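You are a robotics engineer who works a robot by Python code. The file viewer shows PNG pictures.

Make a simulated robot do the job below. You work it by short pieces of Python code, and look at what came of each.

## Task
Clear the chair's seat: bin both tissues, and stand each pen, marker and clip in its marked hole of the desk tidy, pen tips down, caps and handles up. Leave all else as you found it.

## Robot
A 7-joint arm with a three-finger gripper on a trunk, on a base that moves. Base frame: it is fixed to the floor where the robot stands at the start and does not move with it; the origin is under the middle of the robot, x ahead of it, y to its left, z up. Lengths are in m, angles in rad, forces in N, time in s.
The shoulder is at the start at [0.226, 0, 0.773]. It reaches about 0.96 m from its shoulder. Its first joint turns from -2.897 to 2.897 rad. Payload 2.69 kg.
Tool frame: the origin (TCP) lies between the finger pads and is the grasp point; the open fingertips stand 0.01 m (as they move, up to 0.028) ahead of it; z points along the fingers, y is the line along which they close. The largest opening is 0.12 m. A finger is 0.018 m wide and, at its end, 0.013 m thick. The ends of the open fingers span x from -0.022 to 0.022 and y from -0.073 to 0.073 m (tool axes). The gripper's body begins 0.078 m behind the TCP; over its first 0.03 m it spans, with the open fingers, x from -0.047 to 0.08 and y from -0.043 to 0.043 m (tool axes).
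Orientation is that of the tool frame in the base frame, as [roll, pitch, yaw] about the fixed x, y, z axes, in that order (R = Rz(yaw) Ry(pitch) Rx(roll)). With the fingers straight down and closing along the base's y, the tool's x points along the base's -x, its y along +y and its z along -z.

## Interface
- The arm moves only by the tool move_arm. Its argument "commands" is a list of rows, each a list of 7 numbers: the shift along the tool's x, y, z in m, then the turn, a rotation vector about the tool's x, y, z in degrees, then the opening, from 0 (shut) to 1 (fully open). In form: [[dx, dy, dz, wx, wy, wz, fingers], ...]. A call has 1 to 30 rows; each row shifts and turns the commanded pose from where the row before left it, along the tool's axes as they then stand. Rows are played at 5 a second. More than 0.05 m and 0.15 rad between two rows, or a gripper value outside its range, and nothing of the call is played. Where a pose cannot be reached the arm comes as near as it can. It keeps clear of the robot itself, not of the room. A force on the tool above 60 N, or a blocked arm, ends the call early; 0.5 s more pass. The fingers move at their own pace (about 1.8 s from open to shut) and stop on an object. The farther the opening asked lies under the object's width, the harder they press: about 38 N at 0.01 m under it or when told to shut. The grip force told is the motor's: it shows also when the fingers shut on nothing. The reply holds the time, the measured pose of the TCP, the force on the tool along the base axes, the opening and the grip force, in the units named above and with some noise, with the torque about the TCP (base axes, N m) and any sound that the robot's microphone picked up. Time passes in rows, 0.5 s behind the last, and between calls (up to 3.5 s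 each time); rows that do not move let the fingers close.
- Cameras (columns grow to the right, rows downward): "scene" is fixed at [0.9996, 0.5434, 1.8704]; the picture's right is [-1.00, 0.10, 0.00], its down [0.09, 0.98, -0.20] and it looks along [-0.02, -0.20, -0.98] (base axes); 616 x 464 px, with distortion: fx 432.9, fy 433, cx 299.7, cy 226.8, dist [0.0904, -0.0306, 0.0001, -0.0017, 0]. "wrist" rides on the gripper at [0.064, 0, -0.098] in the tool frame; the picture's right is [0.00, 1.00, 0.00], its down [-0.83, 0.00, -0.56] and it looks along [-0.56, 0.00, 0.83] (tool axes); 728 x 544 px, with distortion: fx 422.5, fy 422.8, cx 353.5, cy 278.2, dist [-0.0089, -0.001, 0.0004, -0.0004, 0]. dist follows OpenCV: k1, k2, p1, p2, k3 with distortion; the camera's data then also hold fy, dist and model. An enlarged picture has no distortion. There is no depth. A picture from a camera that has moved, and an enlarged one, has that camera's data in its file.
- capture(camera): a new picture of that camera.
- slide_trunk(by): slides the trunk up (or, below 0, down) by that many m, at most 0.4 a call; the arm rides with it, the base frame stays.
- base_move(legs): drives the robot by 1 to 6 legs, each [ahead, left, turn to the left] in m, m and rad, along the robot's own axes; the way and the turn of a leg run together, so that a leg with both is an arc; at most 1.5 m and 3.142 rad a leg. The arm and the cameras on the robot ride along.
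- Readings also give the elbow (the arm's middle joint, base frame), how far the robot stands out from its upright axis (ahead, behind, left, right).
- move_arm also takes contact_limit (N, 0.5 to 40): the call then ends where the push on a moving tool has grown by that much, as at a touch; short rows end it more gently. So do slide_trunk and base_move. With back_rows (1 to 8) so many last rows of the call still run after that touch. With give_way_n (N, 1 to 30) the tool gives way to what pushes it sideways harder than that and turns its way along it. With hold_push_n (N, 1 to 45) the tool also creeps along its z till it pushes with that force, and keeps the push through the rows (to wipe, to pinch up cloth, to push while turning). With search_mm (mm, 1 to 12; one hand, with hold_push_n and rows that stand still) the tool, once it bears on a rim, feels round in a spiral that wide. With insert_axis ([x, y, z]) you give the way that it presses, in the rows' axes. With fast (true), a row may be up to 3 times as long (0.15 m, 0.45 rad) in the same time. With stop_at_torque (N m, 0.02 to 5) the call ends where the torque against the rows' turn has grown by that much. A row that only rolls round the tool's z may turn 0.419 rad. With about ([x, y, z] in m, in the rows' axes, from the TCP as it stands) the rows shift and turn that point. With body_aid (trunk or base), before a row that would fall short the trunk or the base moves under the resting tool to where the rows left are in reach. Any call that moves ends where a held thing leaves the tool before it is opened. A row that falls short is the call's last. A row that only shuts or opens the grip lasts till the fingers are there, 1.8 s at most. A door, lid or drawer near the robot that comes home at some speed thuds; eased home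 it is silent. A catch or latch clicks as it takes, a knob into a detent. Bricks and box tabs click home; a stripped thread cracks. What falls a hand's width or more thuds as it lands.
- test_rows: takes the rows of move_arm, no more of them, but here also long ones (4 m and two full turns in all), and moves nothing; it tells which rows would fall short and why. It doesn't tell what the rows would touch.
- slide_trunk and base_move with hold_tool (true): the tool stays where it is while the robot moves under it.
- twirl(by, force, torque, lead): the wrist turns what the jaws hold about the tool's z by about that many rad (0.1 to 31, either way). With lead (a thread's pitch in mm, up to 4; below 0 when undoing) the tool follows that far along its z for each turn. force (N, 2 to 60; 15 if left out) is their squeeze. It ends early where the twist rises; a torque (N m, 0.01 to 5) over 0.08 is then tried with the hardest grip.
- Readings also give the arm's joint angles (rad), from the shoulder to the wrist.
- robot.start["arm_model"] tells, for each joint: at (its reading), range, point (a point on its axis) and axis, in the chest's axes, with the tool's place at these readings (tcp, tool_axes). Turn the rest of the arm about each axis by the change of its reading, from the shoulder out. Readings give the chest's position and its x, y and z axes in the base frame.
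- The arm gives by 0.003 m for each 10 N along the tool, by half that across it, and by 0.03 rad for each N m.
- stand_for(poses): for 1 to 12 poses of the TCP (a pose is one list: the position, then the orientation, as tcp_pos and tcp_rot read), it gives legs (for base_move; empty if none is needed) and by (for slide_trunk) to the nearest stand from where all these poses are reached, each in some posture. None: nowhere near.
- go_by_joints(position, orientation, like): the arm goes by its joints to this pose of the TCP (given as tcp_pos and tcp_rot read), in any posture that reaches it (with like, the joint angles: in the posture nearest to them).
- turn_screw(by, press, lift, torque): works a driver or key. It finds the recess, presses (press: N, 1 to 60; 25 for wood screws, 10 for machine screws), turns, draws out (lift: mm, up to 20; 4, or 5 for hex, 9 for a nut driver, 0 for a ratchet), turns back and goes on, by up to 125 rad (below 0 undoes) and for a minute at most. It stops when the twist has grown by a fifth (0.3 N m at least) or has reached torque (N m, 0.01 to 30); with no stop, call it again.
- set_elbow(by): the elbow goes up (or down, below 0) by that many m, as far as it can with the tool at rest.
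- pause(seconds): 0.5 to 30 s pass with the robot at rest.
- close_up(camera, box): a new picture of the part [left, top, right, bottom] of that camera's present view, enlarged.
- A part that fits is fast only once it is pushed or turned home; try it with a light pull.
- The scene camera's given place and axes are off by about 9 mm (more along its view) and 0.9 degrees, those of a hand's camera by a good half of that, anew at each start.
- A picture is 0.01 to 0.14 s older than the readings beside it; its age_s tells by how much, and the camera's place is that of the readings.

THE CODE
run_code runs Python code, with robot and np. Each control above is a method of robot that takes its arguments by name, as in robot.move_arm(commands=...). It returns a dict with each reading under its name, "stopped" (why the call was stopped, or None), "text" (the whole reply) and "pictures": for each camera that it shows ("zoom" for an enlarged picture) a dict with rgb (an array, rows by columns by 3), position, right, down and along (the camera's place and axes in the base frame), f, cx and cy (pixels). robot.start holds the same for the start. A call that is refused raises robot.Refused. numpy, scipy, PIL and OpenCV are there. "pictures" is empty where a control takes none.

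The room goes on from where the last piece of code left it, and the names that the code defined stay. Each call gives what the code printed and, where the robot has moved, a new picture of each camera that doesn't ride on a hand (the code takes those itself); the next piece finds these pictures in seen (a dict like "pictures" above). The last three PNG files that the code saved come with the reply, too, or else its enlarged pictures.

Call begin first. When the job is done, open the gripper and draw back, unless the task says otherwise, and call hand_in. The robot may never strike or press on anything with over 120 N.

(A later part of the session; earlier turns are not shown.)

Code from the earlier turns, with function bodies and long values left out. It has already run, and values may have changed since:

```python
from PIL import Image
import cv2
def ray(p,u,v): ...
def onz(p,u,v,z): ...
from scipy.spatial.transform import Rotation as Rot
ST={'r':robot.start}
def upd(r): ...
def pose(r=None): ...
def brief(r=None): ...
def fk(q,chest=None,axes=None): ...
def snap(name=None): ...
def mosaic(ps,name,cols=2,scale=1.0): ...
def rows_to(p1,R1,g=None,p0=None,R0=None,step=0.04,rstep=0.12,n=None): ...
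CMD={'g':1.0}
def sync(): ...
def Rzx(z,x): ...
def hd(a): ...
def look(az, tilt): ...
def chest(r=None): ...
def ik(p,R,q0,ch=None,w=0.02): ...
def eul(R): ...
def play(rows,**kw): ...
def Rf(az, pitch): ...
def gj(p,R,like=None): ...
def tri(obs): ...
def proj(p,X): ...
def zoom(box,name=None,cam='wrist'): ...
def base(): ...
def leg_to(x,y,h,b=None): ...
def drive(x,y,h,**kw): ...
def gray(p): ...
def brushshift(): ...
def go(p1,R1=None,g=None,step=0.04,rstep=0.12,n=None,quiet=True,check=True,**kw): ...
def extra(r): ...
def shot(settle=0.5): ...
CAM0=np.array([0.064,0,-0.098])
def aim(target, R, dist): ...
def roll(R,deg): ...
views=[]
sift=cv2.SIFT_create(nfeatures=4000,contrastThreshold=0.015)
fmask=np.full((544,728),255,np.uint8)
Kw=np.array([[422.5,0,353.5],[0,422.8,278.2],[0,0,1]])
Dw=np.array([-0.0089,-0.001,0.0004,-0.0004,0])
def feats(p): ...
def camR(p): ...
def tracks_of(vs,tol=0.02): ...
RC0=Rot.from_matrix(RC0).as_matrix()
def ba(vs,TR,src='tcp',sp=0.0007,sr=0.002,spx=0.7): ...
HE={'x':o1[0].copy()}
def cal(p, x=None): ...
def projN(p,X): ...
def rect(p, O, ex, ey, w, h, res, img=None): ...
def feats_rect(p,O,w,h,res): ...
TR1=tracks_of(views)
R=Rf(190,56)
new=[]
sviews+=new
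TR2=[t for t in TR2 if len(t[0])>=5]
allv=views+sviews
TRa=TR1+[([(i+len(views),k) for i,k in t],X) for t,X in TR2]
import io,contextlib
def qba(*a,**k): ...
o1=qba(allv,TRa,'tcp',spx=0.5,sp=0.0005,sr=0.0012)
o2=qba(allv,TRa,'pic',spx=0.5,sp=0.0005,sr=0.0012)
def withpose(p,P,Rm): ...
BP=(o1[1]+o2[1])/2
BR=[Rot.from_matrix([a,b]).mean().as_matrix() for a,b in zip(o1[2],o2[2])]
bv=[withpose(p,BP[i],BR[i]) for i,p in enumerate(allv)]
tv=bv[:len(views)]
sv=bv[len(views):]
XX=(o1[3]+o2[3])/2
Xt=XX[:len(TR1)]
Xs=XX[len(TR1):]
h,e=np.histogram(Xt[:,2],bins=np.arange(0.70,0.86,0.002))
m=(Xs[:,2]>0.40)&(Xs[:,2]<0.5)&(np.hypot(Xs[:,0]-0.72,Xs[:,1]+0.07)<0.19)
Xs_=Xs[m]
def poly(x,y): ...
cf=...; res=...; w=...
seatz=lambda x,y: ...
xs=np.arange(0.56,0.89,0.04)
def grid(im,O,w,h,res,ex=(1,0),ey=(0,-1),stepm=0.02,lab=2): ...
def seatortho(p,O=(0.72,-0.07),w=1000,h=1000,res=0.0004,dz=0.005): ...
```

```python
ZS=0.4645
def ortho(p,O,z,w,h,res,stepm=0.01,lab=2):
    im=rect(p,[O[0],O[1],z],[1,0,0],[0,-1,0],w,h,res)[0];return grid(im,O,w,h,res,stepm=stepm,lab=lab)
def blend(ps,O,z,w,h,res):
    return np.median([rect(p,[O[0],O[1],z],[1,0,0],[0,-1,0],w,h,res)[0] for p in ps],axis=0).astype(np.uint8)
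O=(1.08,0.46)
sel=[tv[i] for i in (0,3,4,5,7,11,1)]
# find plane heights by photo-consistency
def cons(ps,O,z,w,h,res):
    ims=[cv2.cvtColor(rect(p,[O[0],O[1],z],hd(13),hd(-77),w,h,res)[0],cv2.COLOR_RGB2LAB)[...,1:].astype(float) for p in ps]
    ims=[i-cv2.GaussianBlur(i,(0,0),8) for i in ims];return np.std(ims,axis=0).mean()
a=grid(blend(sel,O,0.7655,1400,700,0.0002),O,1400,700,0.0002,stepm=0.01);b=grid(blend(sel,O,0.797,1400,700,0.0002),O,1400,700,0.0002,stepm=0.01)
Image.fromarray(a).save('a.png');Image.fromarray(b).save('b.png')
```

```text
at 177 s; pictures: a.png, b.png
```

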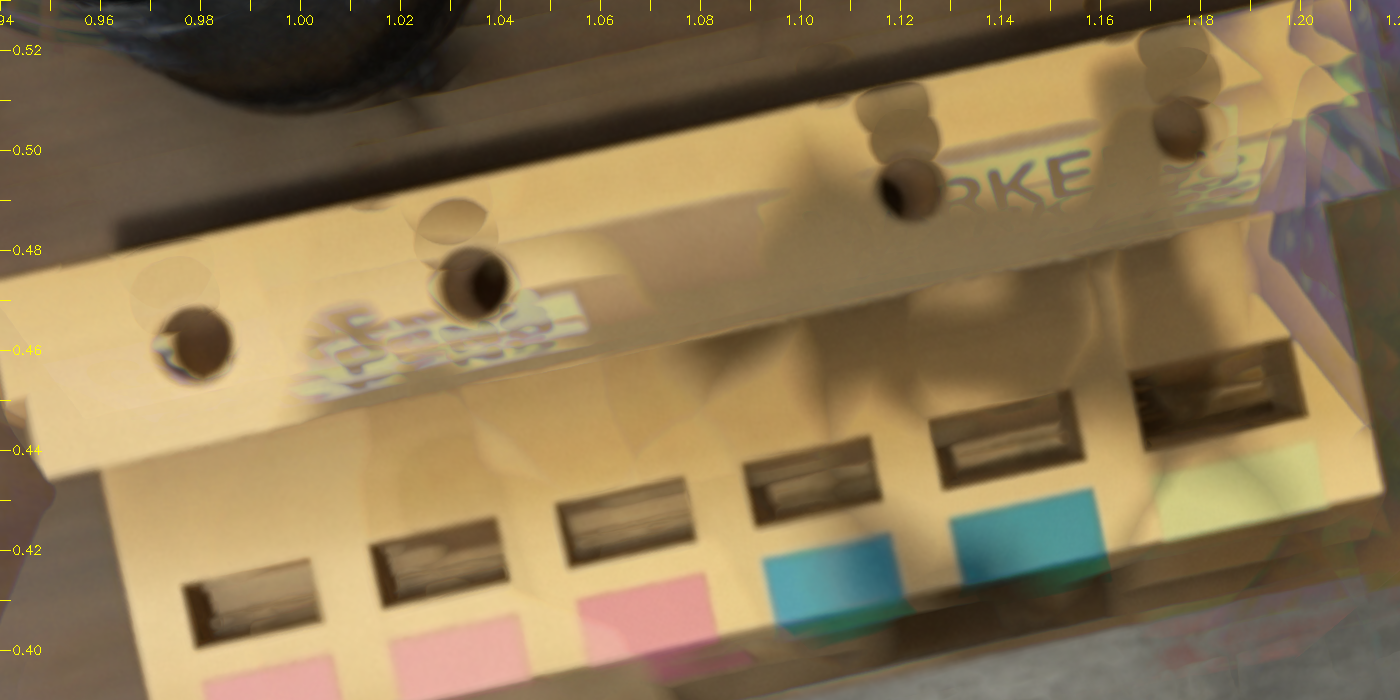

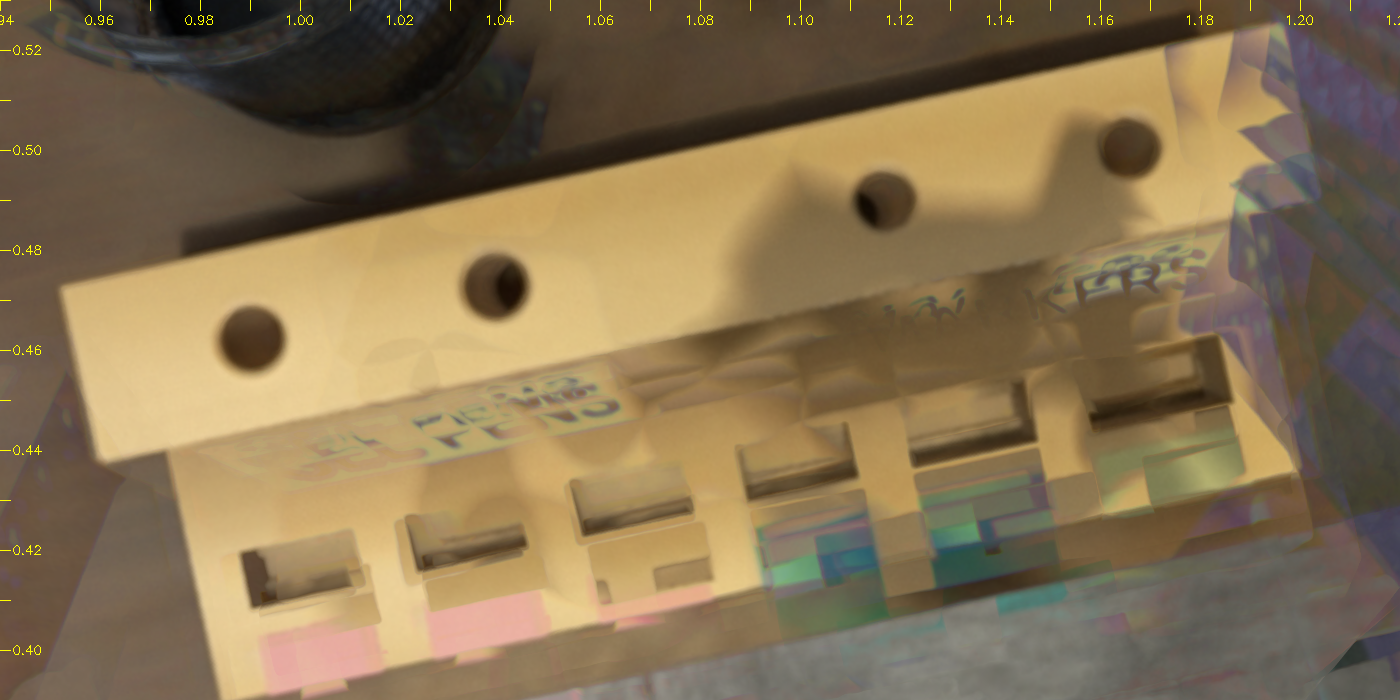

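```python
HOLES={'pen1':np.array([0.9904,0.4622,0.797]),'pen2':np.array([1.039,0.4728,0.797]),'mk1':np.array([1.1168,0.4900,0.797]),'mk2':np.array([1.166,0.5006,0.797])}
SLOTS={'p1':np.array([0.9905,0.4094,0.7655]),'p2':np.array([1.0279,0.4176,0.7655]),'p3':np.array([1.0652,0.4256,0.7655]),'blue':np.array([1.1026,0.4338,0.7655]),'teal':np.array([1.1416,0.442,0.7655]),'yel':np.array([1.1836,0.4512,0.7655])}
AZT=102.3
def grip(gap,n=1):
    g=float(np.clip(gap/0.12,0,1));CMD['g']=g
    r=upd(robot.move_arm(commands=[[0,0,0,0,0,0,g]]*n));print('gap',r['finger_gap'],'gf',r['grip_force'],'F',r['wrist_force'],r['stopped'],extra(r));return r
go([0.66,0.04,0.60],Rf(200,90),quiet=False)
fp=[]
for g in (0.08,0.05,0.03,0.012,0.0):
    grip(g);fp.append(shot())
fp.append(zoom([260,170,450,400]))
mosaic(fp,'a.png',cols=3,scale=0.7)
```

```text
t 178.4 pos [0.6588, 0.0393, 0.6015] rot [-3.134, -0.005, -2.79] F [0.5, -0.3, -0.9] gap 0.1201 gf 0.1 q [0.176, 1.527, -2.025, 1.187, -1.424, 1.129, -0.154] stopped None
  err [-0.0012 -0.0007  0.0015] [-0.0088  0.0021  0.0025] elbow [0.99, 0.074, 0.9865]
gap 0.0801 gf 0.1 F [0.2, -0.9, 0.0] None ['mean force: [-0.02, -0.06, 0.1]']
gap 0.0501 gf 0.6 F [0.1, -0.8, -0.4] None ['mean force: [-0.16, -0.01, -0.18]']
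gap 0.0299 gf 0.4 F [0.3, 0.4, 0.0] None ['mean force: [0.04, -0.28, -0.2]']
gap 0.0122 gf 0.2 F [0.3, -0.7, 1.2] None ['mean force: [0.03, -0.07, 0.08]']
gap 0.0 gf 13.1 F [0.2, 0.0, 0.2] None ['mean force: [0.11, -0.13, 0.01]']
at 185 s; pictures: scene, a.png
```

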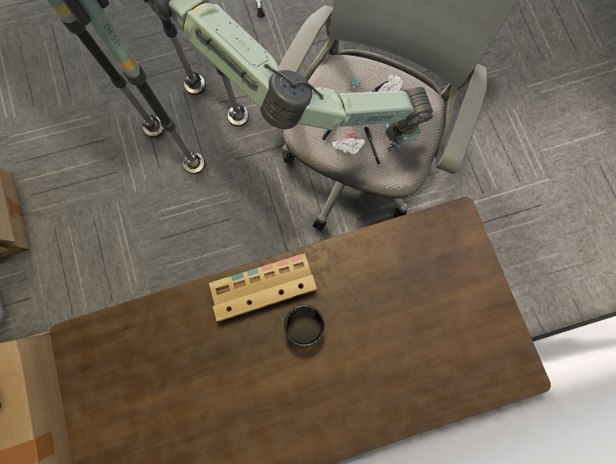

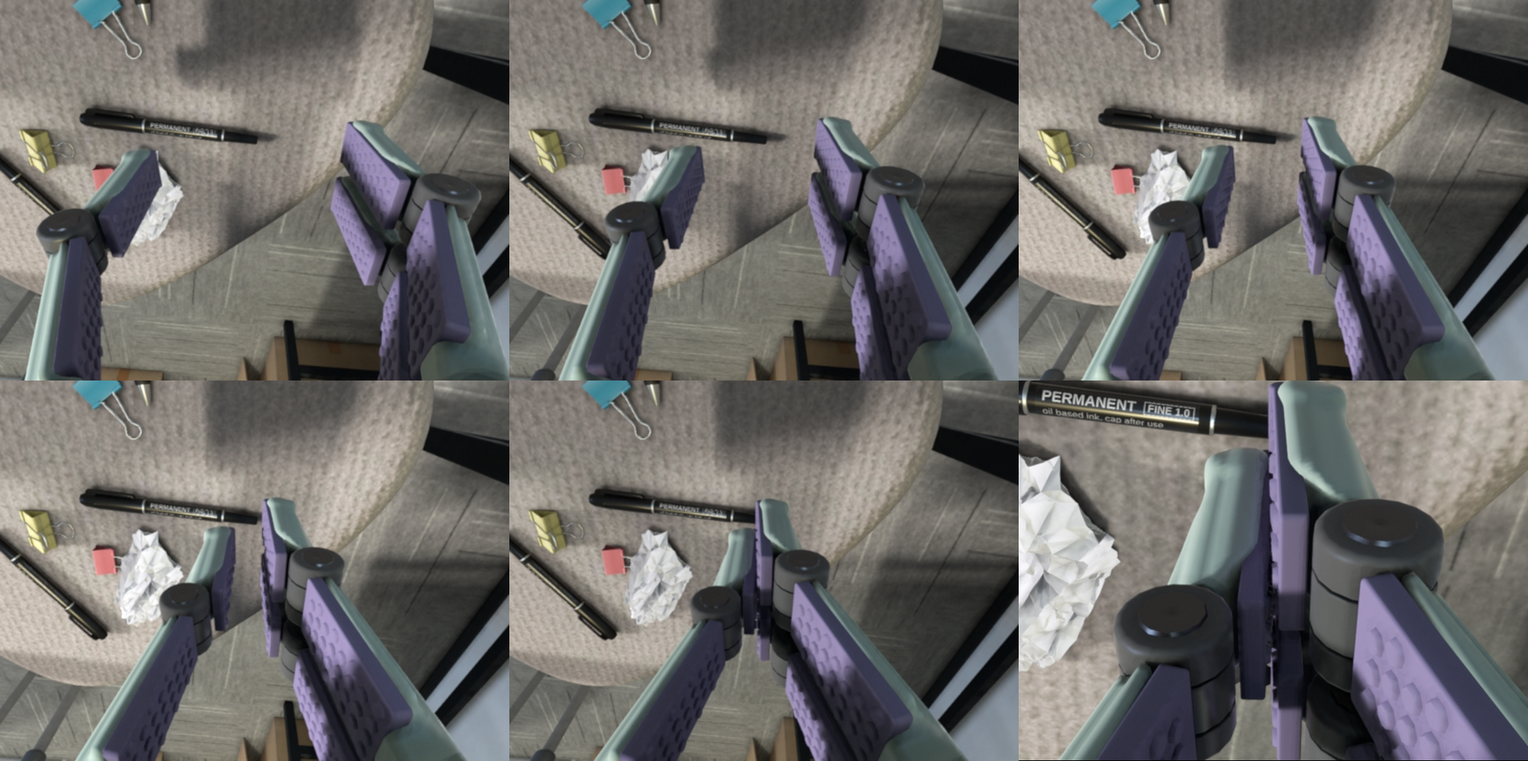

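```python
def toolcam(p):
    # camera in tool frame (for wrist picture or zoom)
    x=HE['t'];q={k:v for k,v in p.items() if k in('f','fy','cx','cy','dist','rgb')}
    Rm=RC0@Rot.from_rotvec(x[3:6]).as_matrix();q['position']=CAM0+RC0@x[:3];q['right'],q['down'],q['along']=Rm.T
    return q
def onplane(p,u,v,n,d):
    o,r=ray(p,u,v);n=np.array(n,float);return o+r*(d-o@n)/(r@n)
tc=toolcam(views[0])
for nm,u,v,y in [('thumb tip +x',137,237,-0.06),('thumb tip -x',153,288,-0.06),('thumb base +x',4,356,-.06),('thumb base -x',42,413,-.06),('A tip +x',587,196,.06),('A tip -x',571,252,.06),('A base -x',678,373,.06),('B tip +x',563,279,.06),('B tip -x',547,323,.06),('B base -x',630,454,.06)]:
    print(nm,onplane(tc,u,v,[0,1,0],y))
def touch(dz=-0.03,lim=2.0,n=None):
    p0=CMD['p'].copy();r=go(p0+np.array([0,0,dz]),step=0.002,n=n,contact_limit=lim,check=False)
    return r
TIP={}
for g in (0.012,0.03,0.06):
    grip(g)
    go([0.63,0.04,0.505],Rf(200,90));upd(robot.pause(seconds=0.5))
    touch(-0.03,2.0)
    r=upd(robot.pause(seconds=0.6));print(g,r['tcp_pos'],r['wrist_force'],extra(r));TIP[g]=r['tcp_pos'][2]-ZS
    sync();go([0.63,0.04,0.52],Rf(200,90))
print(TIP)
```

```text
thumb tip +x [ 0.0088 -0.06    0.0081]
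thumb tip -x [-0.0083 -0.06    0.008 ]
thumb base +x [ 0.0125 -0.06   -0.0422]
thumb base -x [-0.0029 -0.06   -0.0418]
A tip +x [0.0211 0.06   0.0084]
A tip -x [0.005  0.06   0.0074]
A base -x [ 0.0061  0.06   -0.039 ]
B tip +x [-0.0037  0.06    0.007 ]
B tip -x [-0.0208  0.06    0.0078]
B base -x [-0.0185  0.06   -0.0392]
gap 0.0121 gf 0.1 F [-0.1, -0.2, -0.3] None ['mean force: [0.24, 0.25, -0.06]']
STOPPED stopped in row 9: the force on the tool changed by as much as was asked; the commanded pose now lies on the row's line, as far along as the tool got
t 189.4 pos [0.6307, 0.0413, 0.4914] rot [3.141, -0.001, -2.788] F [-0.2, -0.5, 1.5] gap 0.0121 gf 0.1 q [-0.058, 1.269, -2.023, 0.682, -1.414, 1.052, -0.37] stopped stopped in row 9: the force on the tool changed by as much as was asked; the commanded pose now lies on the row's line, as far along as the tool got
  err [0.0007 0.0013 0.0164] [0.0002 0.0011 0.0045] elbow [0.9455, -0.0003, 0.9]
["stopped in row 9: the force on the tool changed by as much as was asked; the commanded pose now lies on the row's line, as far along as the tool got"]
0.012 [0.6306, 0.0413, 0.4915] [-0.7, 0.0, 0.6] ['mean force: [0.55, 0.03, 0.26]']
gap 0.03 gf 0.1 F [0.8, -0.4, 0.6] None ['mean force: [0.07, 0.44, -0.18]']
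STOPPED stopped in row 8: the force on the tool changed by as much as was asked; the commanded pose now lies on the row's line, as far along as the tool got
t 194.5 pos [0.6295, 0.04, 0.4928] rot [3.139, -0.001, -2.788] F [-0.1, -0.7, 0.0] gap 0.03 gf 0.0 q [-0.056, 1.271, -2.021, 0.688, -1.417, 1.054, -0.367] stopped stopped in row 8: the force on the tool changed by as much as was asked; the commanded pose now lies on the row's line, as far along as the tool got
  err [-0.0005  0.      0.0178] [0.0021 0.0018 0.0045] elbow [0.9457, -0.0015, 0.9002]
["stopped in row 8: the force on the tool changed by as much as was asked; the commanded pose now lies on the row's line, as far along as the tool got"]
0.03 [0.6295, 0.04, 0.4928] [-0.1, -0.4, 0.4] ['mean force: [-0.2, -0.01, 0.2]']
gap 0.06 gf 0.0 F [-0.4, 0.6, 0.2] None ['mean force: [0.17, 0.06, 0.3]']
STOPPED stopped in row 9: the force on the tool changed by as much as was asked; the commanded pose now lies on the row's line, as far along as the tool got
t 199.9 pos [0.6301, 0.0393, 0.4917] rot [-3.141, 0.0, -2.799] F [-0.5, 0.1, 0.5] gap 0.06 gf 0.1 q [-0.059, 1.267, -2.019, 0.682, -1.417, 1.054, -0.36] stopped stopped in row 9: the force on the tool changed by as much as was asked; the commanded pose now lies on the row's line, as far along as the tool got
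  err [ 0.0001 -0.0007  0.0167] [-0.0006 -0.0002 -0.0065] elbow [0.9465, -0.0015, 0.8989]
["stopped in row 9: the force on the tool changed by as much as was asked; the commanded pose now lies on the row's line, as far along as the tool got"]
0.06 [0.63, 0.0391, 0.4918] [0.4, 0.1, -0.8] ['mean force: [0.17, -0.22, 0.2]']
{0.012: 0.02699999999999997, 0.03: 0.028299999999999992, 0.06: 0.02729999999999999}
at 201 s; pictures: scene
```

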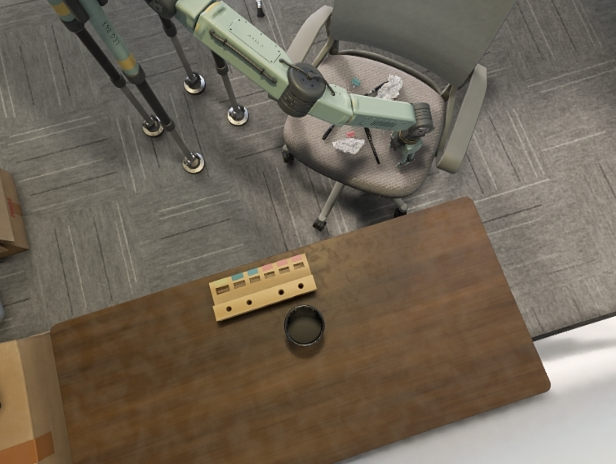

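```python
grip(0.12)
go([0.72,0.02,0.62],Rf(170,70))
go([0.80,0.10,0.62],Rf(140,25),quiet=False)
a=shot()
go([0.74,0.03,0.60],Rf(165,20),quiet=False)
b=shot()
go([0.84,0.04,0.56],Rf(200,15),quiet=False) if False else None
mosaic([a,b],'a.png')
```

```text
gap 0.12 gf 0.2 F [-0.9, 0.2, -0.7] None ['mean force: [-0.15, 0.24, 0.03]']
Traceback (most recent call last):
  File "code34", line 3, in <module>
    go([0.80,0.10,0.62],Rf(140,25),quiet=False)
    ~~^^^^^^^^^^^^^^^^^^^^^^^^^^^^^^^^^^^^^^^^^
  File "code20", line 9, in go
    raise RuntimeError(t['text'])
RuntimeError: would fall short: row 5, 6, 7, 8 (row 5: joint 5 at its end (1 is at the shoulder); short by 0.011 m and 0.087 rad; another posture of the arm reaches the last pose; with body_aid the robot looks for a place from which the rows are in reach)
at 204 s; pictures: scene
```

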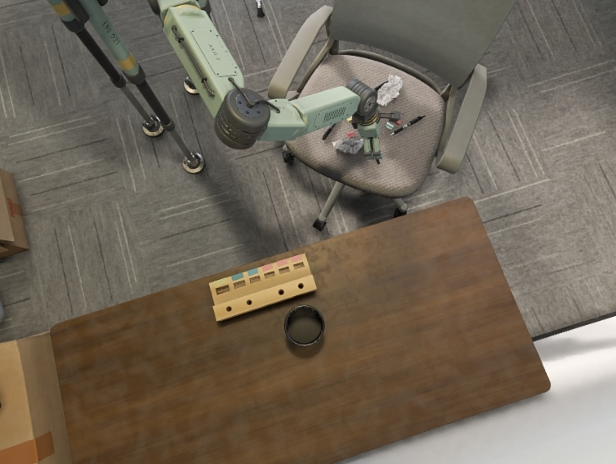

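```python
go([0.76,0.03,0.62],Rf(230,90))
go([0.76,0.05,0.62],Rf(290,90))
go([0.76,0.08,0.62],Rf(290,115),quiet=False)
a=shot()
go([0.72,0.06,0.62],Rf(330,115),quiet=False)
b=shot()
go([0.74,0.0,0.64],Rf(270,90))
mosaic([np.rot90(a['rgb'],2),np.rot90(b['rgb'],2)],'a.png')
```

```text
t 209.7 pos [0.761, 0.0812, 0.6188] rot [3.137, 0.429, -1.221] F [-0.2, -0.4, 0.2] gap 0.12 gf 0.1 q [0.356, 1.745, -2.25, 1.803, -2.028, 1.031, -1.047] stopped None
  err [ 0.001   0.0012 -0.0012] [-0.0083  0.0014  0.0027] elbow [1.0451, 0.1107, 1.0656]
t 211.9 pos [0.7197, 0.06, 0.6204] rot [3.139, 0.439, -0.52] F [0.9, -0.3, 0.7] gap 0.12 gf 0.1 q [0.394, 1.761, -2.274, 1.803, -2.117, 0.712, -1.656] stopped None
  err [-0.0003  0.      0.0004] [-0.0007  0.0035  0.0047] elbow [1.0583, 0.1198, 1.0708]
at 215 s; pictures: scene, a.png
```

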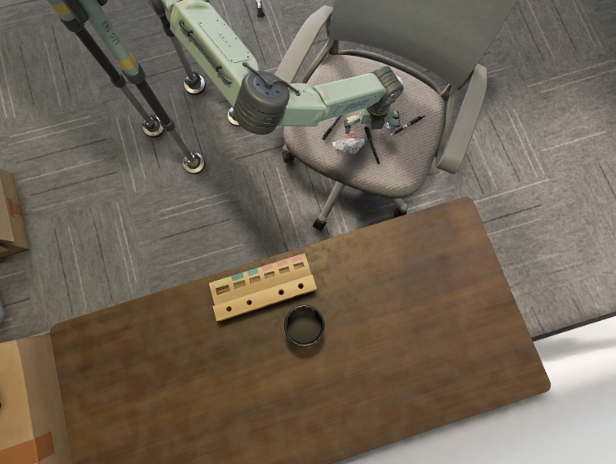

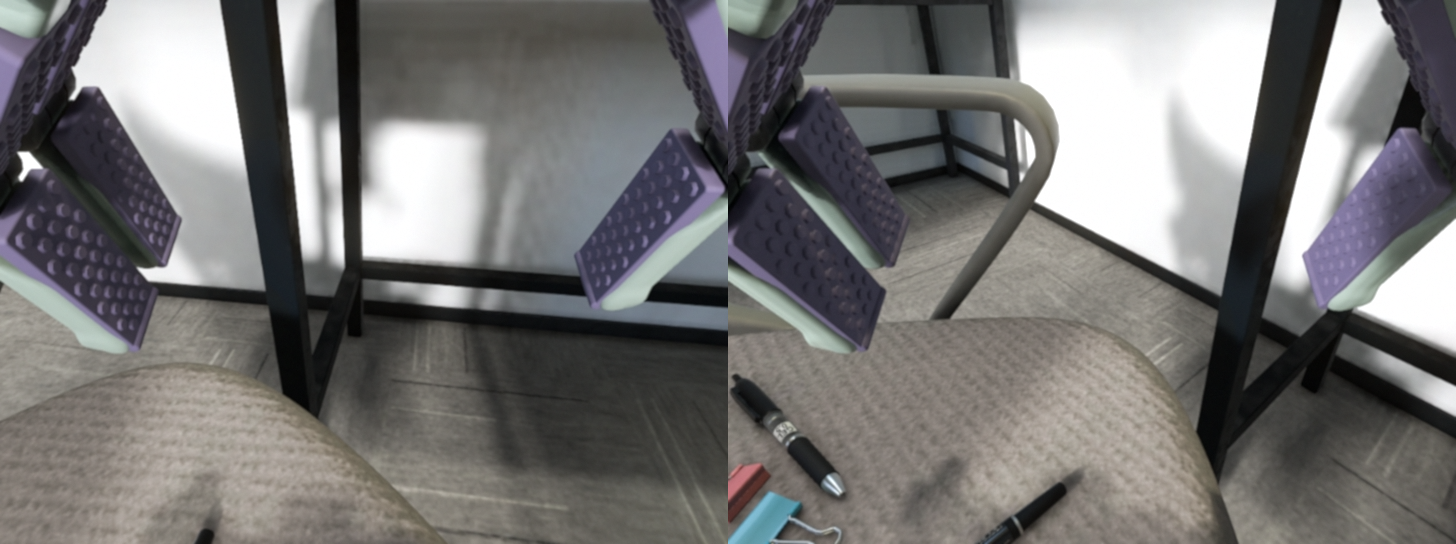

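```python
ims=[]
for z in (0.83,0.84):
    ims.append(grid(blend([tv[i] for i in (0,7,1,5,11,9)],(0.985,0.57),z,600,600,0.00025),(0.985,0.57),600,600,0.00025,stepm=0.01))
for i in (7,0):
    ims.append(ortho(tv[i],(0.985,0.57),0.838,600,600,0.00025))
mosaic(ims,'a.png')
m=(Xs[:,2]>0.468)&(Xs[:,2]<0.55)
for nm,c,r_ in [('t1',(0.625,-0.205),0.07),('t2',(0.78,-0.015),0.055)]:
    k=m&(np.hypot(Xs[:,0]-c[0],Xs[:,1]-c[1])<r_);print(nm,k.sum(),np.percentile(Xs[k,2],[0,10,50,90,100]))
a=sv[5]['rgb'];mosaic([sv[4]['rgb'],sv[7]['rgb']],'b.png')
```

```text
t1 52 [0.4691 0.4718 0.477  0.4844 0.4931]
t2 7 [0.4681 0.4681 0.4691 0.4734 0.4735]
at 215 s; pictures: a.png, b.png
```

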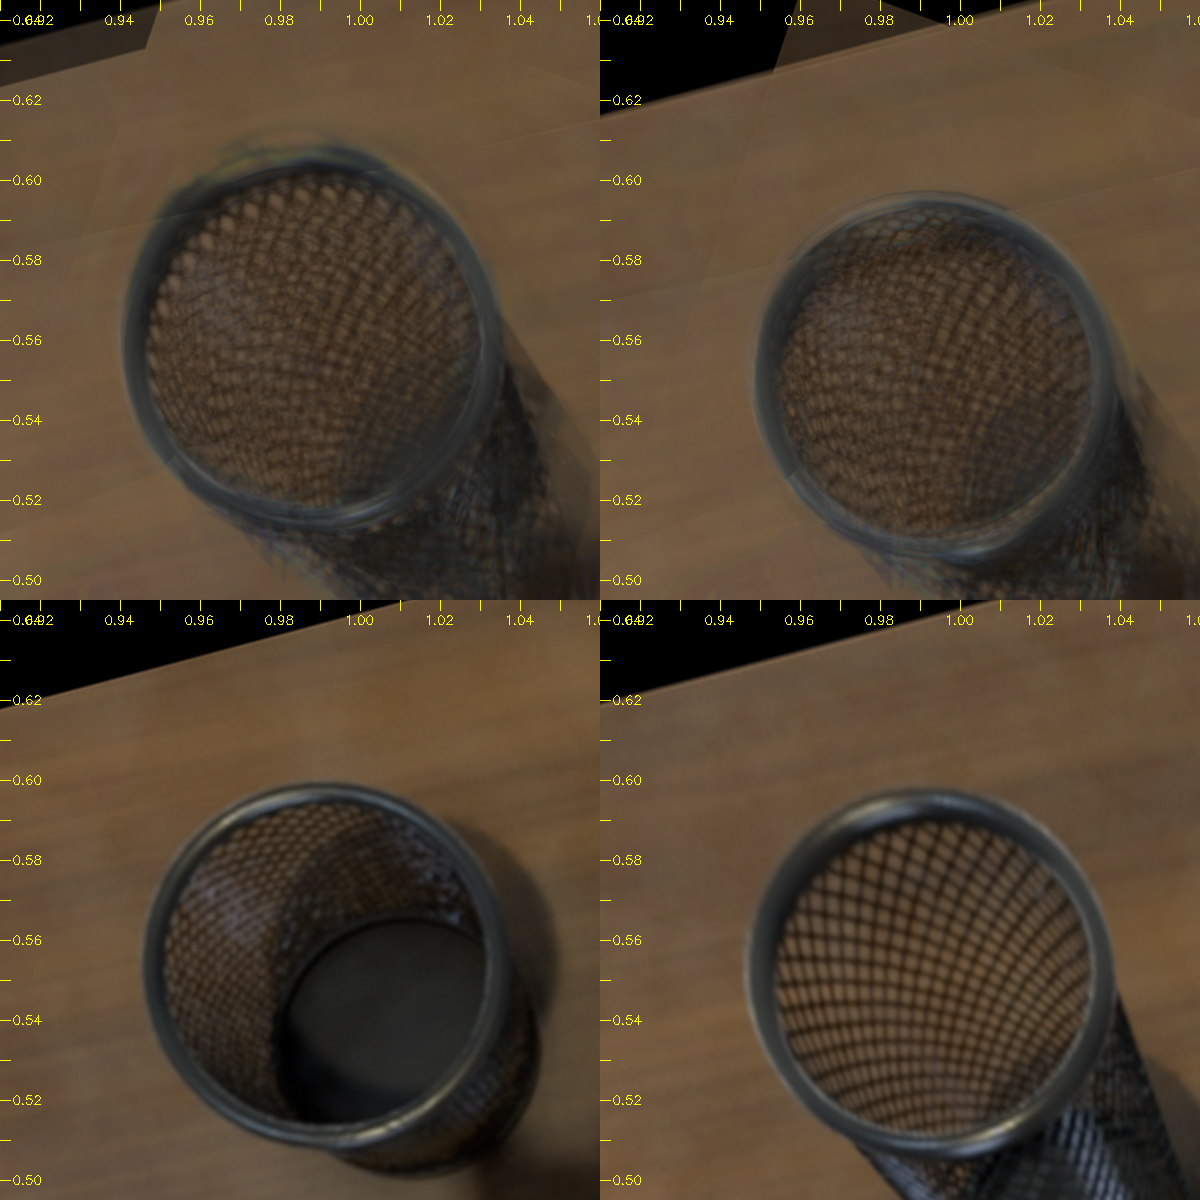

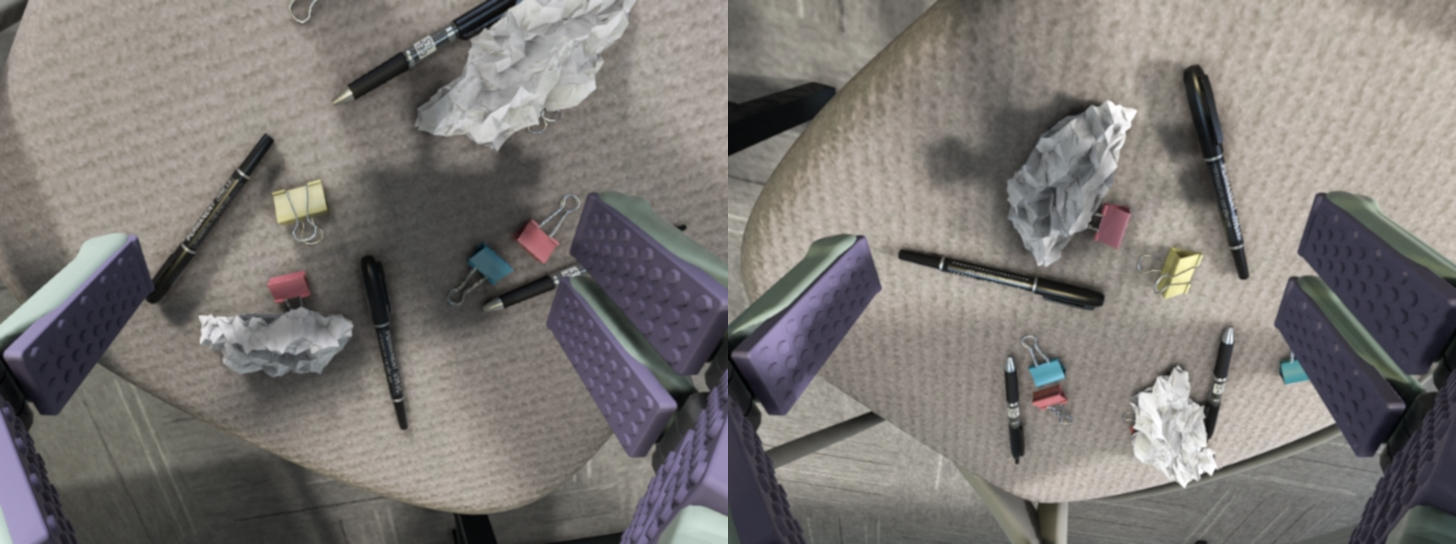

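```python
go([0.80,0.0,0.80],Rf(200,90))
go([1.0,0.15,0.98],Rf(140,75),quiet=False)
drive(1.45,-0.33,np.radians(135))
drive(1.45,-0.33,np.radians(36))
drive(1.70,-0.07,np.radians(36))
go([2.22,0.30,0.70],Rf(36,60),quiet=False)
b1=shot()
go([2.28,0.22,0.62],Rf(50,56),quiet=False)
b2=shot()
mosaic([b1,b2],'a.png')
```

```text
t 219.8 pos [1.0005, 0.1549, 0.9803] rot [-3.136, -0.261, 2.445] F [-0.7, 0.7, -0.7] gap 0.12 gf 0.1 q [1.461, 1.904, -1.203, 2.149, -1.251, 1.471, 0.684] stopped None
  err [0.0005 0.0049 0.0003] [-0.0047  0.0029  0.003 ] elbow [1.4058, 0.0765, 1.1524]
base [1.4481, -0.3296, 2.352] dt 1.5 stopped None stands [0.687, 0.306, 0.306, 0.406] tcp [1.0722, 0.1886, 0.978]
base [1.4512, -0.3268, 0.635] dt 5.0 stopped None stands [0.687, 0.306, 0.306, 0.406] tcp [2.018, -0.031, 0.9786]
base [1.7025, -0.0658, 0.627] dt 2.7 stopped None stands [0.687, 0.306, 0.306, 0.406] tcp [2.2722, 0.2244, 0.9782]
t 231.2 pos [2.2201, 0.3011, 0.7005] rot [3.137, -0.522, 0.637] F [0.0, -0.3, -0.8] gap 0.12 gf 0.0 q [1.213, 1.548, -1.97, 2.438, -2.429, 1.216, 1.421] stopped None
  err [0.0001 0.0011 0.0005] [-0.0042 -0.0011  0.0064] elbow [2.2026, -0.1048, 0.9973]
t 233.1 pos [2.28, 0.22, 0.6217] rot [3.14, -0.593, 0.874] F [0.1, -0.3, -0.4] gap 0.12 gf 0.0 q [1.503, 1.553, -2.196, 2.258, -2.553, 0.684, 0.965] stopped None
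  err [0.     0.     0.0017] [-0.0012 -0.0007  0.0004] elbow [2.1365, -0.1959, 0.9892]
at 234 s; pictures: scene, a.png
```

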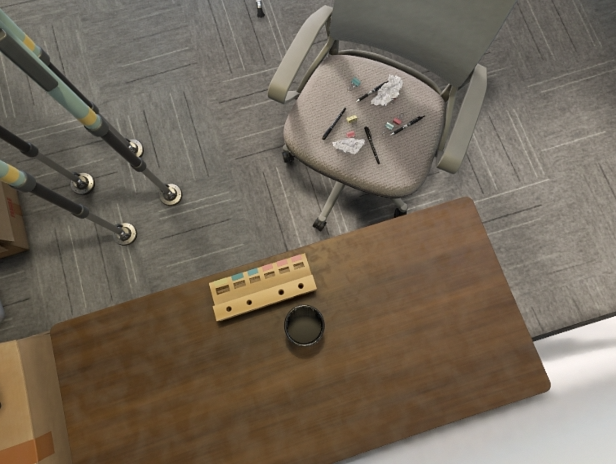

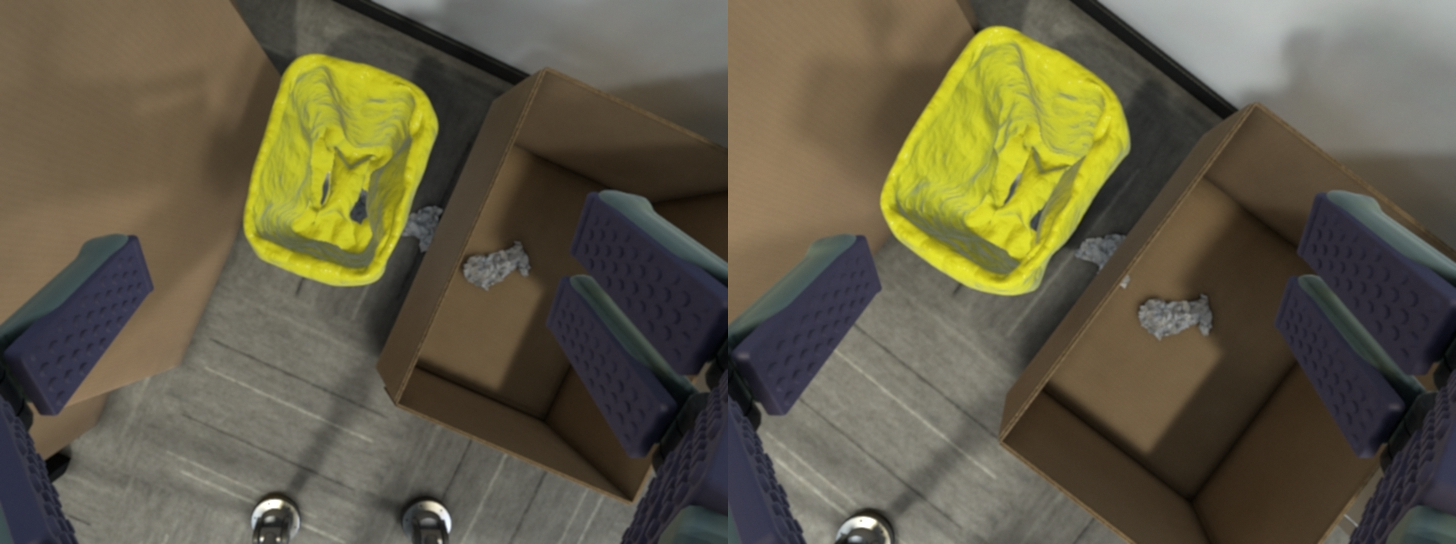

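```python
c1,c2=cal(b1),cal(b2)
for p in (b1,b2): feats_rect(p,[2.33,0.36,0.25],600,600,0.0008)
ms=[m for m,n in cv2.BFMatcher().knnMatch(b1['des'],b2['des'],k=2) if m.distance<0.7*n.distance]
pts=[]
for m in ms:
    u,v=b1['uv'][m.queryIdx];X,res=tri([(c1,u,v),(c2,*b2['uv'][m.trainIdx])])
    col=b1['rgb'][int(v),int(u)].astype(int)
    if max(res)<0.002 and col[0]-col[2]>70 and col[1]>col[0]-20: pts.append(np.r_[X,u,v])
pts=np.array(pts);print(pts[np.argsort(-pts[:,2])][::max(1,len(pts)//30)])
Image.fromarray(ortho(c1,(2.33,0.36),0.27,700,700,0.0006,stepm=0.02)).save('a.png')
```

```text
[[  2.4329   0.3711   0.2688 411.1375  88.0581]
 [  2.3338   0.302    0.2629 406.9024 185.6795]
 [  2.4295   0.3491   0.2614 422.5676 102.7627]
 [  2.4286   0.4006   0.2606 389.8229  79.0094]
 [  2.4026   0.472    0.2598 332.6921  61.9786]
 [  2.2126   0.2846   0.2589 361.4444 268.9366]
 [  2.2302   0.2732   0.2575 376.3352 263.4035]
 [  2.178    0.3405   0.2559 311.7865 264.9736]
 [  2.4169   0.4182   0.2543 373.1027  79.9669]
 [  2.409    0.3254   0.2527 426.4736 129.1492]
 [  2.2671   0.4708   0.2523 272.1608 150.5983]
 [  2.1955   0.2807   0.251  355.9863 280.7208]
 [  2.3118   0.3051   0.2471 393.5193 200.0627]
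 [  2.3157   0.3099   0.2422 392.1935 195.3773]
 [  2.4177   0.3909   0.2329 389.0741  98.3947]
 [  2.2592   0.4641   0.2191 277.4155 163.5739]
 [  2.2745   0.4654   0.2138 283.7639 155.0543]
 [  2.3867   0.4324   0.2026 350.664  106.2311]
 [  2.3492   0.496    0.1992 299.0556 101.6863]
 [  2.3545   0.4962   0.1898 301.9554 100.8662]
 [  2.2624   0.4477   0.1778 292.6711 174.3716]
 [  2.2282   0.4339   0.1632 288.1477 199.6775]
 [  2.3827   0.4125   0.1311 359.7057 131.3628]
 [  2.373    0.4208   0.0892 351.9926 140.1263]
 [  2.322    0.4018   0.0568 343.5741 174.8183]
 [  2.3354   0.4182   0.0474 340.6982 164.7605]
 [  2.3699   0.4423   0.0395 341.6399 141.377 ]
 [  2.3693   0.4739   0.037  327.265  131.9653]
 [  2.2446   0.4104   0.0298 315.0921 209.2073]
 [  2.3427   0.4753   0.0274 318.4385 144.6155]
 [  2.2225   0.3837   0.0222 320.019  227.5915]
 [  2.2132   0.418    0.0202 302.3831 220.9634]
 [  2.3541   0.4115   0.0173 350.2267 161.6386]
 [  2.2036   0.3959   0.0135 309.269  232.0499]
 [  2.2565   0.4176   0.0099 316.8221 202.5183]]
at 234 s; pictures: a.png
```

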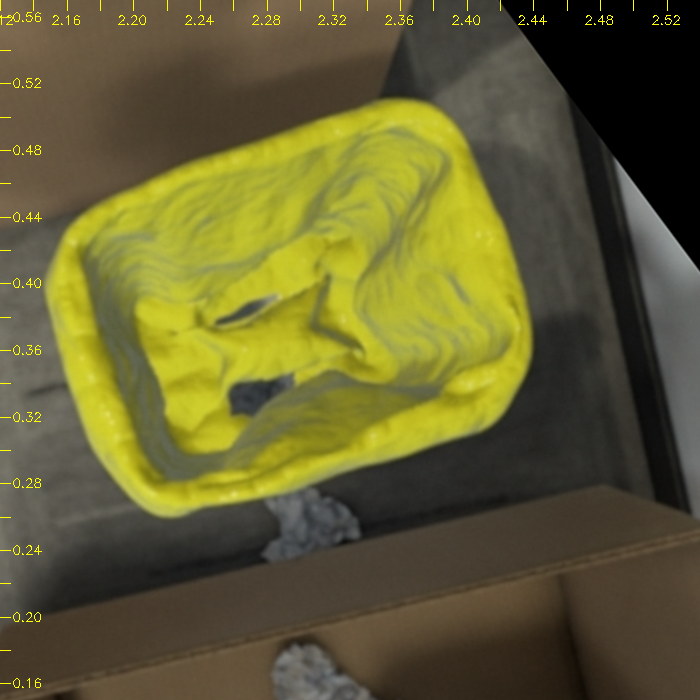

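```python
grip(0.012)
go([2.28,0.33,0.70],Rf(20,90),quiet=False)
r=upd(robot.slide_trunk(by=-0.25));sync();brief();print(r['elbow'])
go([2.29,0.375,0.38],Rf(20,90),quiet=False)
a=shot()
go([2.29,0.375,0.22],step=0.006,contact_limit=2.0,quiet=False)
b=shot()
go([2.29,0.375,0.38],Rf(20,90))
mosaic([a,b],'a.png')
```

```text
gap 0.0121 gf 0.0 F [0.6, 0.0, 0.3] None ['mean force: [0.0, 0.13, -0.06]']
t 237.9 pos [2.279, 0.3292, 0.6999] rot [3.141, -0.005, 0.349] F [-0.2, 0.3, 0.9] gap 0.0116 gf 0.0 q [0.939, 1.665, -1.848, 1.887, -1.571, 1.278, 1.213] stopped None
  err [-0.001  -0.0008 -0.0001] [ 0.0012 -0.0049 -0.0001] elbow [2.236, -0.0152, 1.0405]
t 241.6 pos [2.2787, 0.329, 0.4509] rot [3.141, -0.005, 0.349] F [-0.8, -1.3, -0.4] gap 0.0116 gf 0.1 q [0.941, 1.656, -1.848, 1.887, -1.58, 1.281, 1.213] stopped None
[2.238, -0.0164, 0.7892]
t 242.7 pos [2.2893, 0.3752, 0.3784] rot [-3.141, 0.007, 0.349] F [-0.2, -0.2, 0.3] gap 0.0116 gf 0.0 q [0.782, 1.532, -1.932, 1.676, -1.646, 1.216, 1.19] stopped None
  err [-0.0007  0.0002 -0.0016] [-0.0018  0.0068 -0.0001] elbow [2.245, 0.039, 0.7446]
t 250.2 pos [2.2888, 0.3751, 0.22] rot [-3.141, 0.005, 0.351] F [0.2, 0.4, -0.7] gap 0.0116 gf 0.0 q [0.681, 1.285, -2.093, 1.391, -1.794, 1.023, 1.127] stopped None
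  err [-0.0012  0.0001  0.    ] [-0.0012  0.0049  0.0019] elbow [2.2292, 0.0763, 0.6526]
at 252 s; pictures: scene, a.png
```

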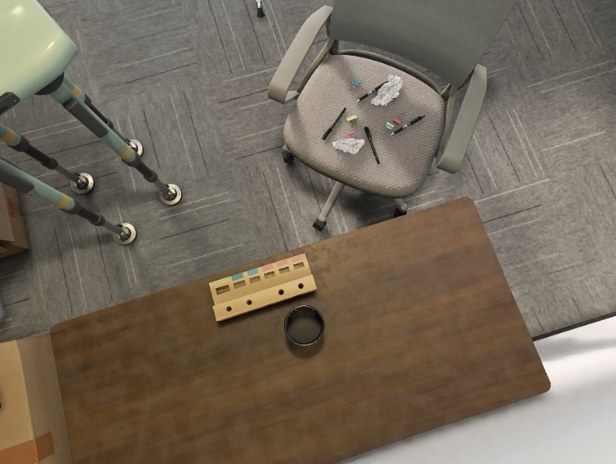

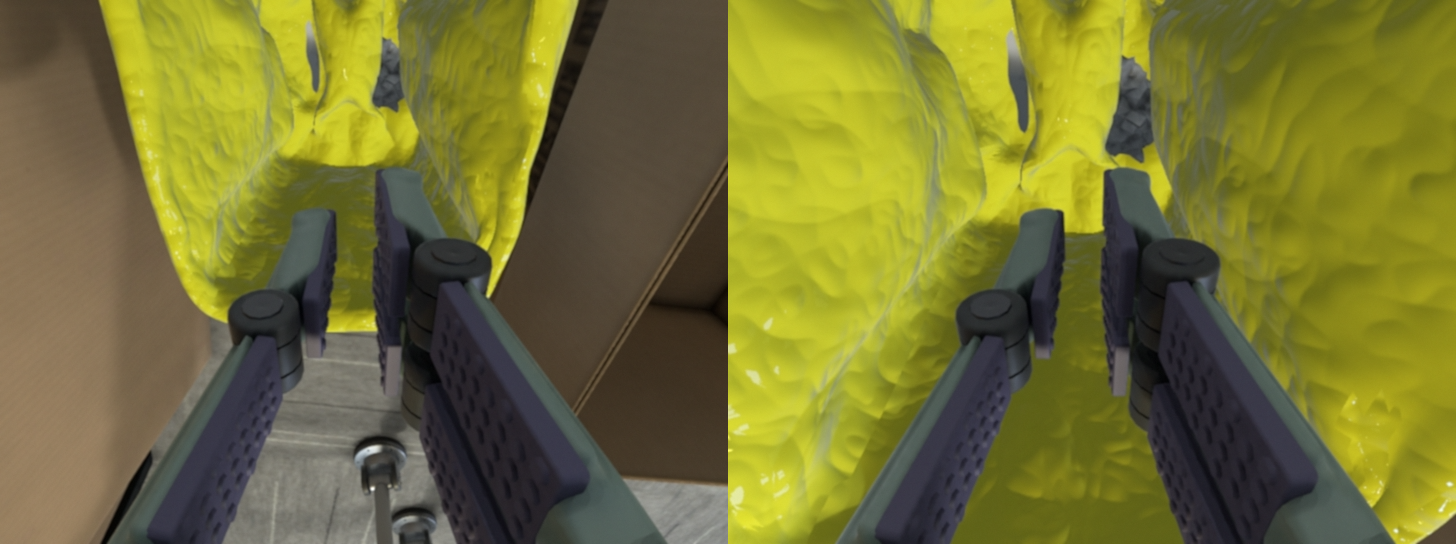

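```python
go([2.178,0.338,0.32],Rf(20,90),quiet=False)
a=shot()
go([2.178,0.338,0.265],step=0.002,contact_limit=1.8,quiet=False)
b=shot();print(extra(ST['r']))
go([2.178,0.338,0.36],Rf(20,90))
mosaic([a,b],'a.png')
```

```text
t 253.2 pos [2.1769, 0.3387, 0.3209] rot [-3.139, 0.0, 0.349] F [0.0, 0.1, 0.3] gap 0.0116 gf 0.0 q [0.834, 1.489, -2.089, 1.995, -1.88, 1.14, 1.527] stopped None
  err [-0.0011  0.0007  0.0009] [ 0.0024  0.0009 -0.0001] elbow [2.2447, 0.019, 0.7166]
STOPPED stopped in row 20: the force on the tool changed by as much as was asked; the commanded pose now lies on the row's line, as far along as the tool got
t 258.2 pos [2.1773, 0.3382, 0.284] rot [-3.139, 0.004, 0.349] F [1.0, -0.6, 0.8] gap 0.0116 gf 0.1 q [0.813, 1.429, -2.142, 1.929, -1.932, 1.1, 1.52] stopped stopped in row 20: the force on the tool changed by as much as was asked; the commanded pose now lies on the row's line, as far along as the tool got
  err [-0.0007  0.0002  0.019 ] [ 0.0011  0.0046 -0.0001] elbow [2.2403, 0.024, 0.6939]
["stopped in row 20: the force on the tool changed by as much as was asked; the commanded pose now lies on the row's line, as far along as the tool got"]
['mean force: [0.24, 0.19, 0.42]']
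at 260 s; pictures: scene, a.png
```

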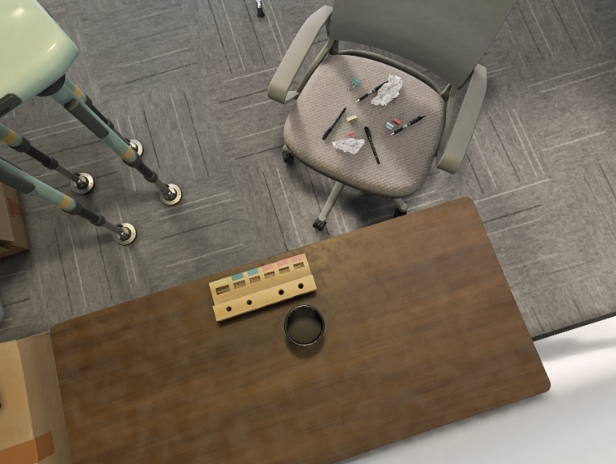

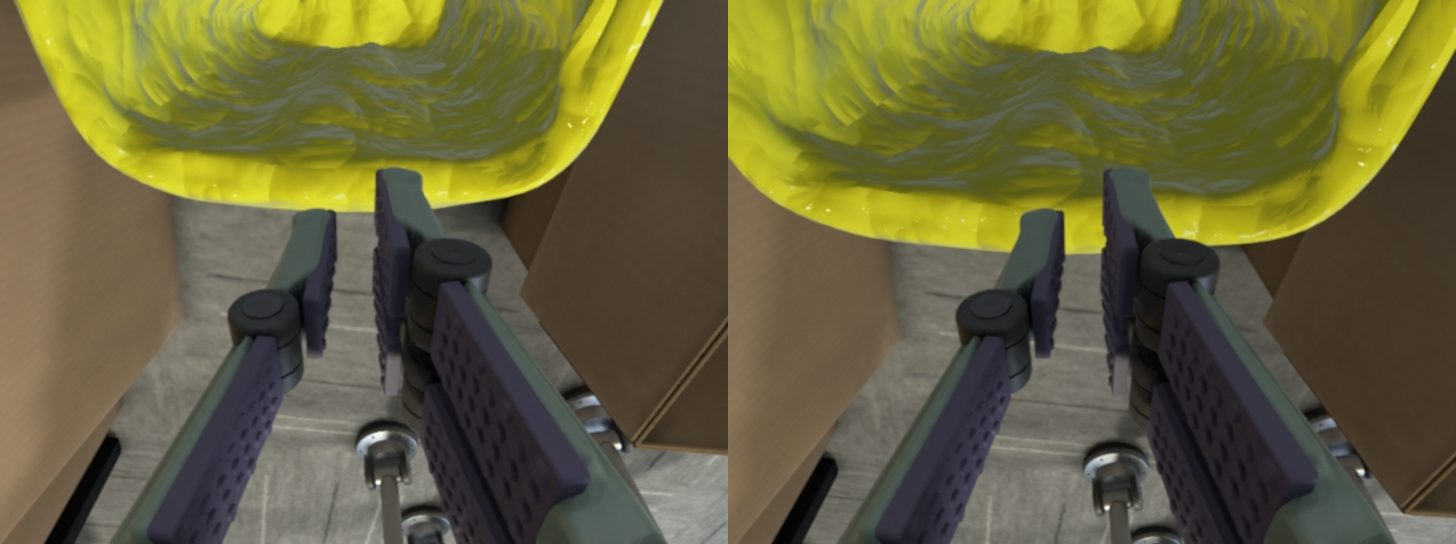

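```python
go([2.2,0.28,0.50],Rf(20,90))
r=upd(robot.slide_trunk(by=0.25));sync()
go([2.22,0.2,0.95],Rf(30,80),quiet=False)
drive(1.45,-0.33,np.radians(36))
drive(1.45,-0.33,np.radians(140))
drive(1.36,-0.34,np.radians(140))
def sweep(ps,O,w,h,res,zs,win=5):
    best=np.full((h,w),-9.);zb=np.zeros((h,w))
    gs=[gray(p).astype(np.float32) for p in ps];fm=fmask.astype(np.float32)/255
    for z in zs:
        N=[];M=[]
        for p,g in zip(ps,gs):
            im,u,v=rect(p,[O[0],O[1],z],[1,0,0],[0,-1,0],w,h,res,g)
            m=cv2.remap(fm,u.astype(np.float32),v.astype(np.float32),cv2.INTER_LINEAR)>0.99
            im=im-cv2.GaussianBlur(im,(0,0),3);N.append(im/np.sqrt(cv2.GaussianBlur(im*im,(0,0),win)+4)*m);M.append(m)
        N=np.array(N);n=np.sum(M,0)
        sc=cv2.GaussianBlur(((N.sum(0)**2-(N**2).sum(0))/np.maximum(n*(n-1),2)).astype(np.float32),(0,0),win*0.6)
        k=sc>best;best[k]=sc[k];zb[k]=z
    return zb,best
ims=[]
for O in ((0.63,-0.205),(0.78,-0.02)):
    zb,bs=sweep([sv[i] for i in (0,1,2,3,4,8,9,10,11,12,13)],O,300,300,0.0006,np.arange(0.462,0.52,0.001),4)
    col=cv2.applyColorMap(np.clip((zb-0.464)/0.05*255,0,255).astype(np.uint8),cv2.COLORMAP_TURBO)[...,::-1].copy();col[bs<0.2]=0
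    ims.append(grid(cv2.resize(col,(600,600),interpolation=cv2.INTER_NEAREST),O,600,600,0.0003,stepm=0.01))
    ims.append(ortho(sv[8],O,0.48,600,600,0.0003))
    print(np.percentile(zb[(bs>0.3)&(zb>0.468)],[10,50,90,98]))
mosaic(ims,'a.png')
```

```text
t 267.2 pos [2.2207, 0.2003, 0.9503] rot [-3.138, -0.175, 0.522] F [0.0, -0.4, 0.5] gap 0.0116 gf 0.0 q [1.501, 1.887, -1.166, 2.285, -1.211, 1.55, 0.97] stopped None
  err [0.0007 0.0003 0.0003] [ 0.0033  0.0014 -0.001 ] elbow [2.1297, -0.1737, 1.141]
base [1.4509, -0.3333, 0.624] dt 2.6 stopped None stands [0.642, 0.306, 0.306, 0.41] tcp [1.9709, -0.0648, 0.9505]
base [1.454, -0.334, 2.437] dt 5.1 stopped None stands [0.643, 0.306, 0.306, 0.41] tcp [1.0659, 0.1069, 0.9508]
base [1.3559, -0.3364, 2.447] dt 1.4 stopped None stands [0.643, 0.306, 0.306, 0.409] tcp [0.9684, 0.0987, 0.9503]
[0.471 0.482 0.497 0.515]
[0.47  0.475 0.489 0.5  ]
at 276 s; pictures: scene, a.png
```

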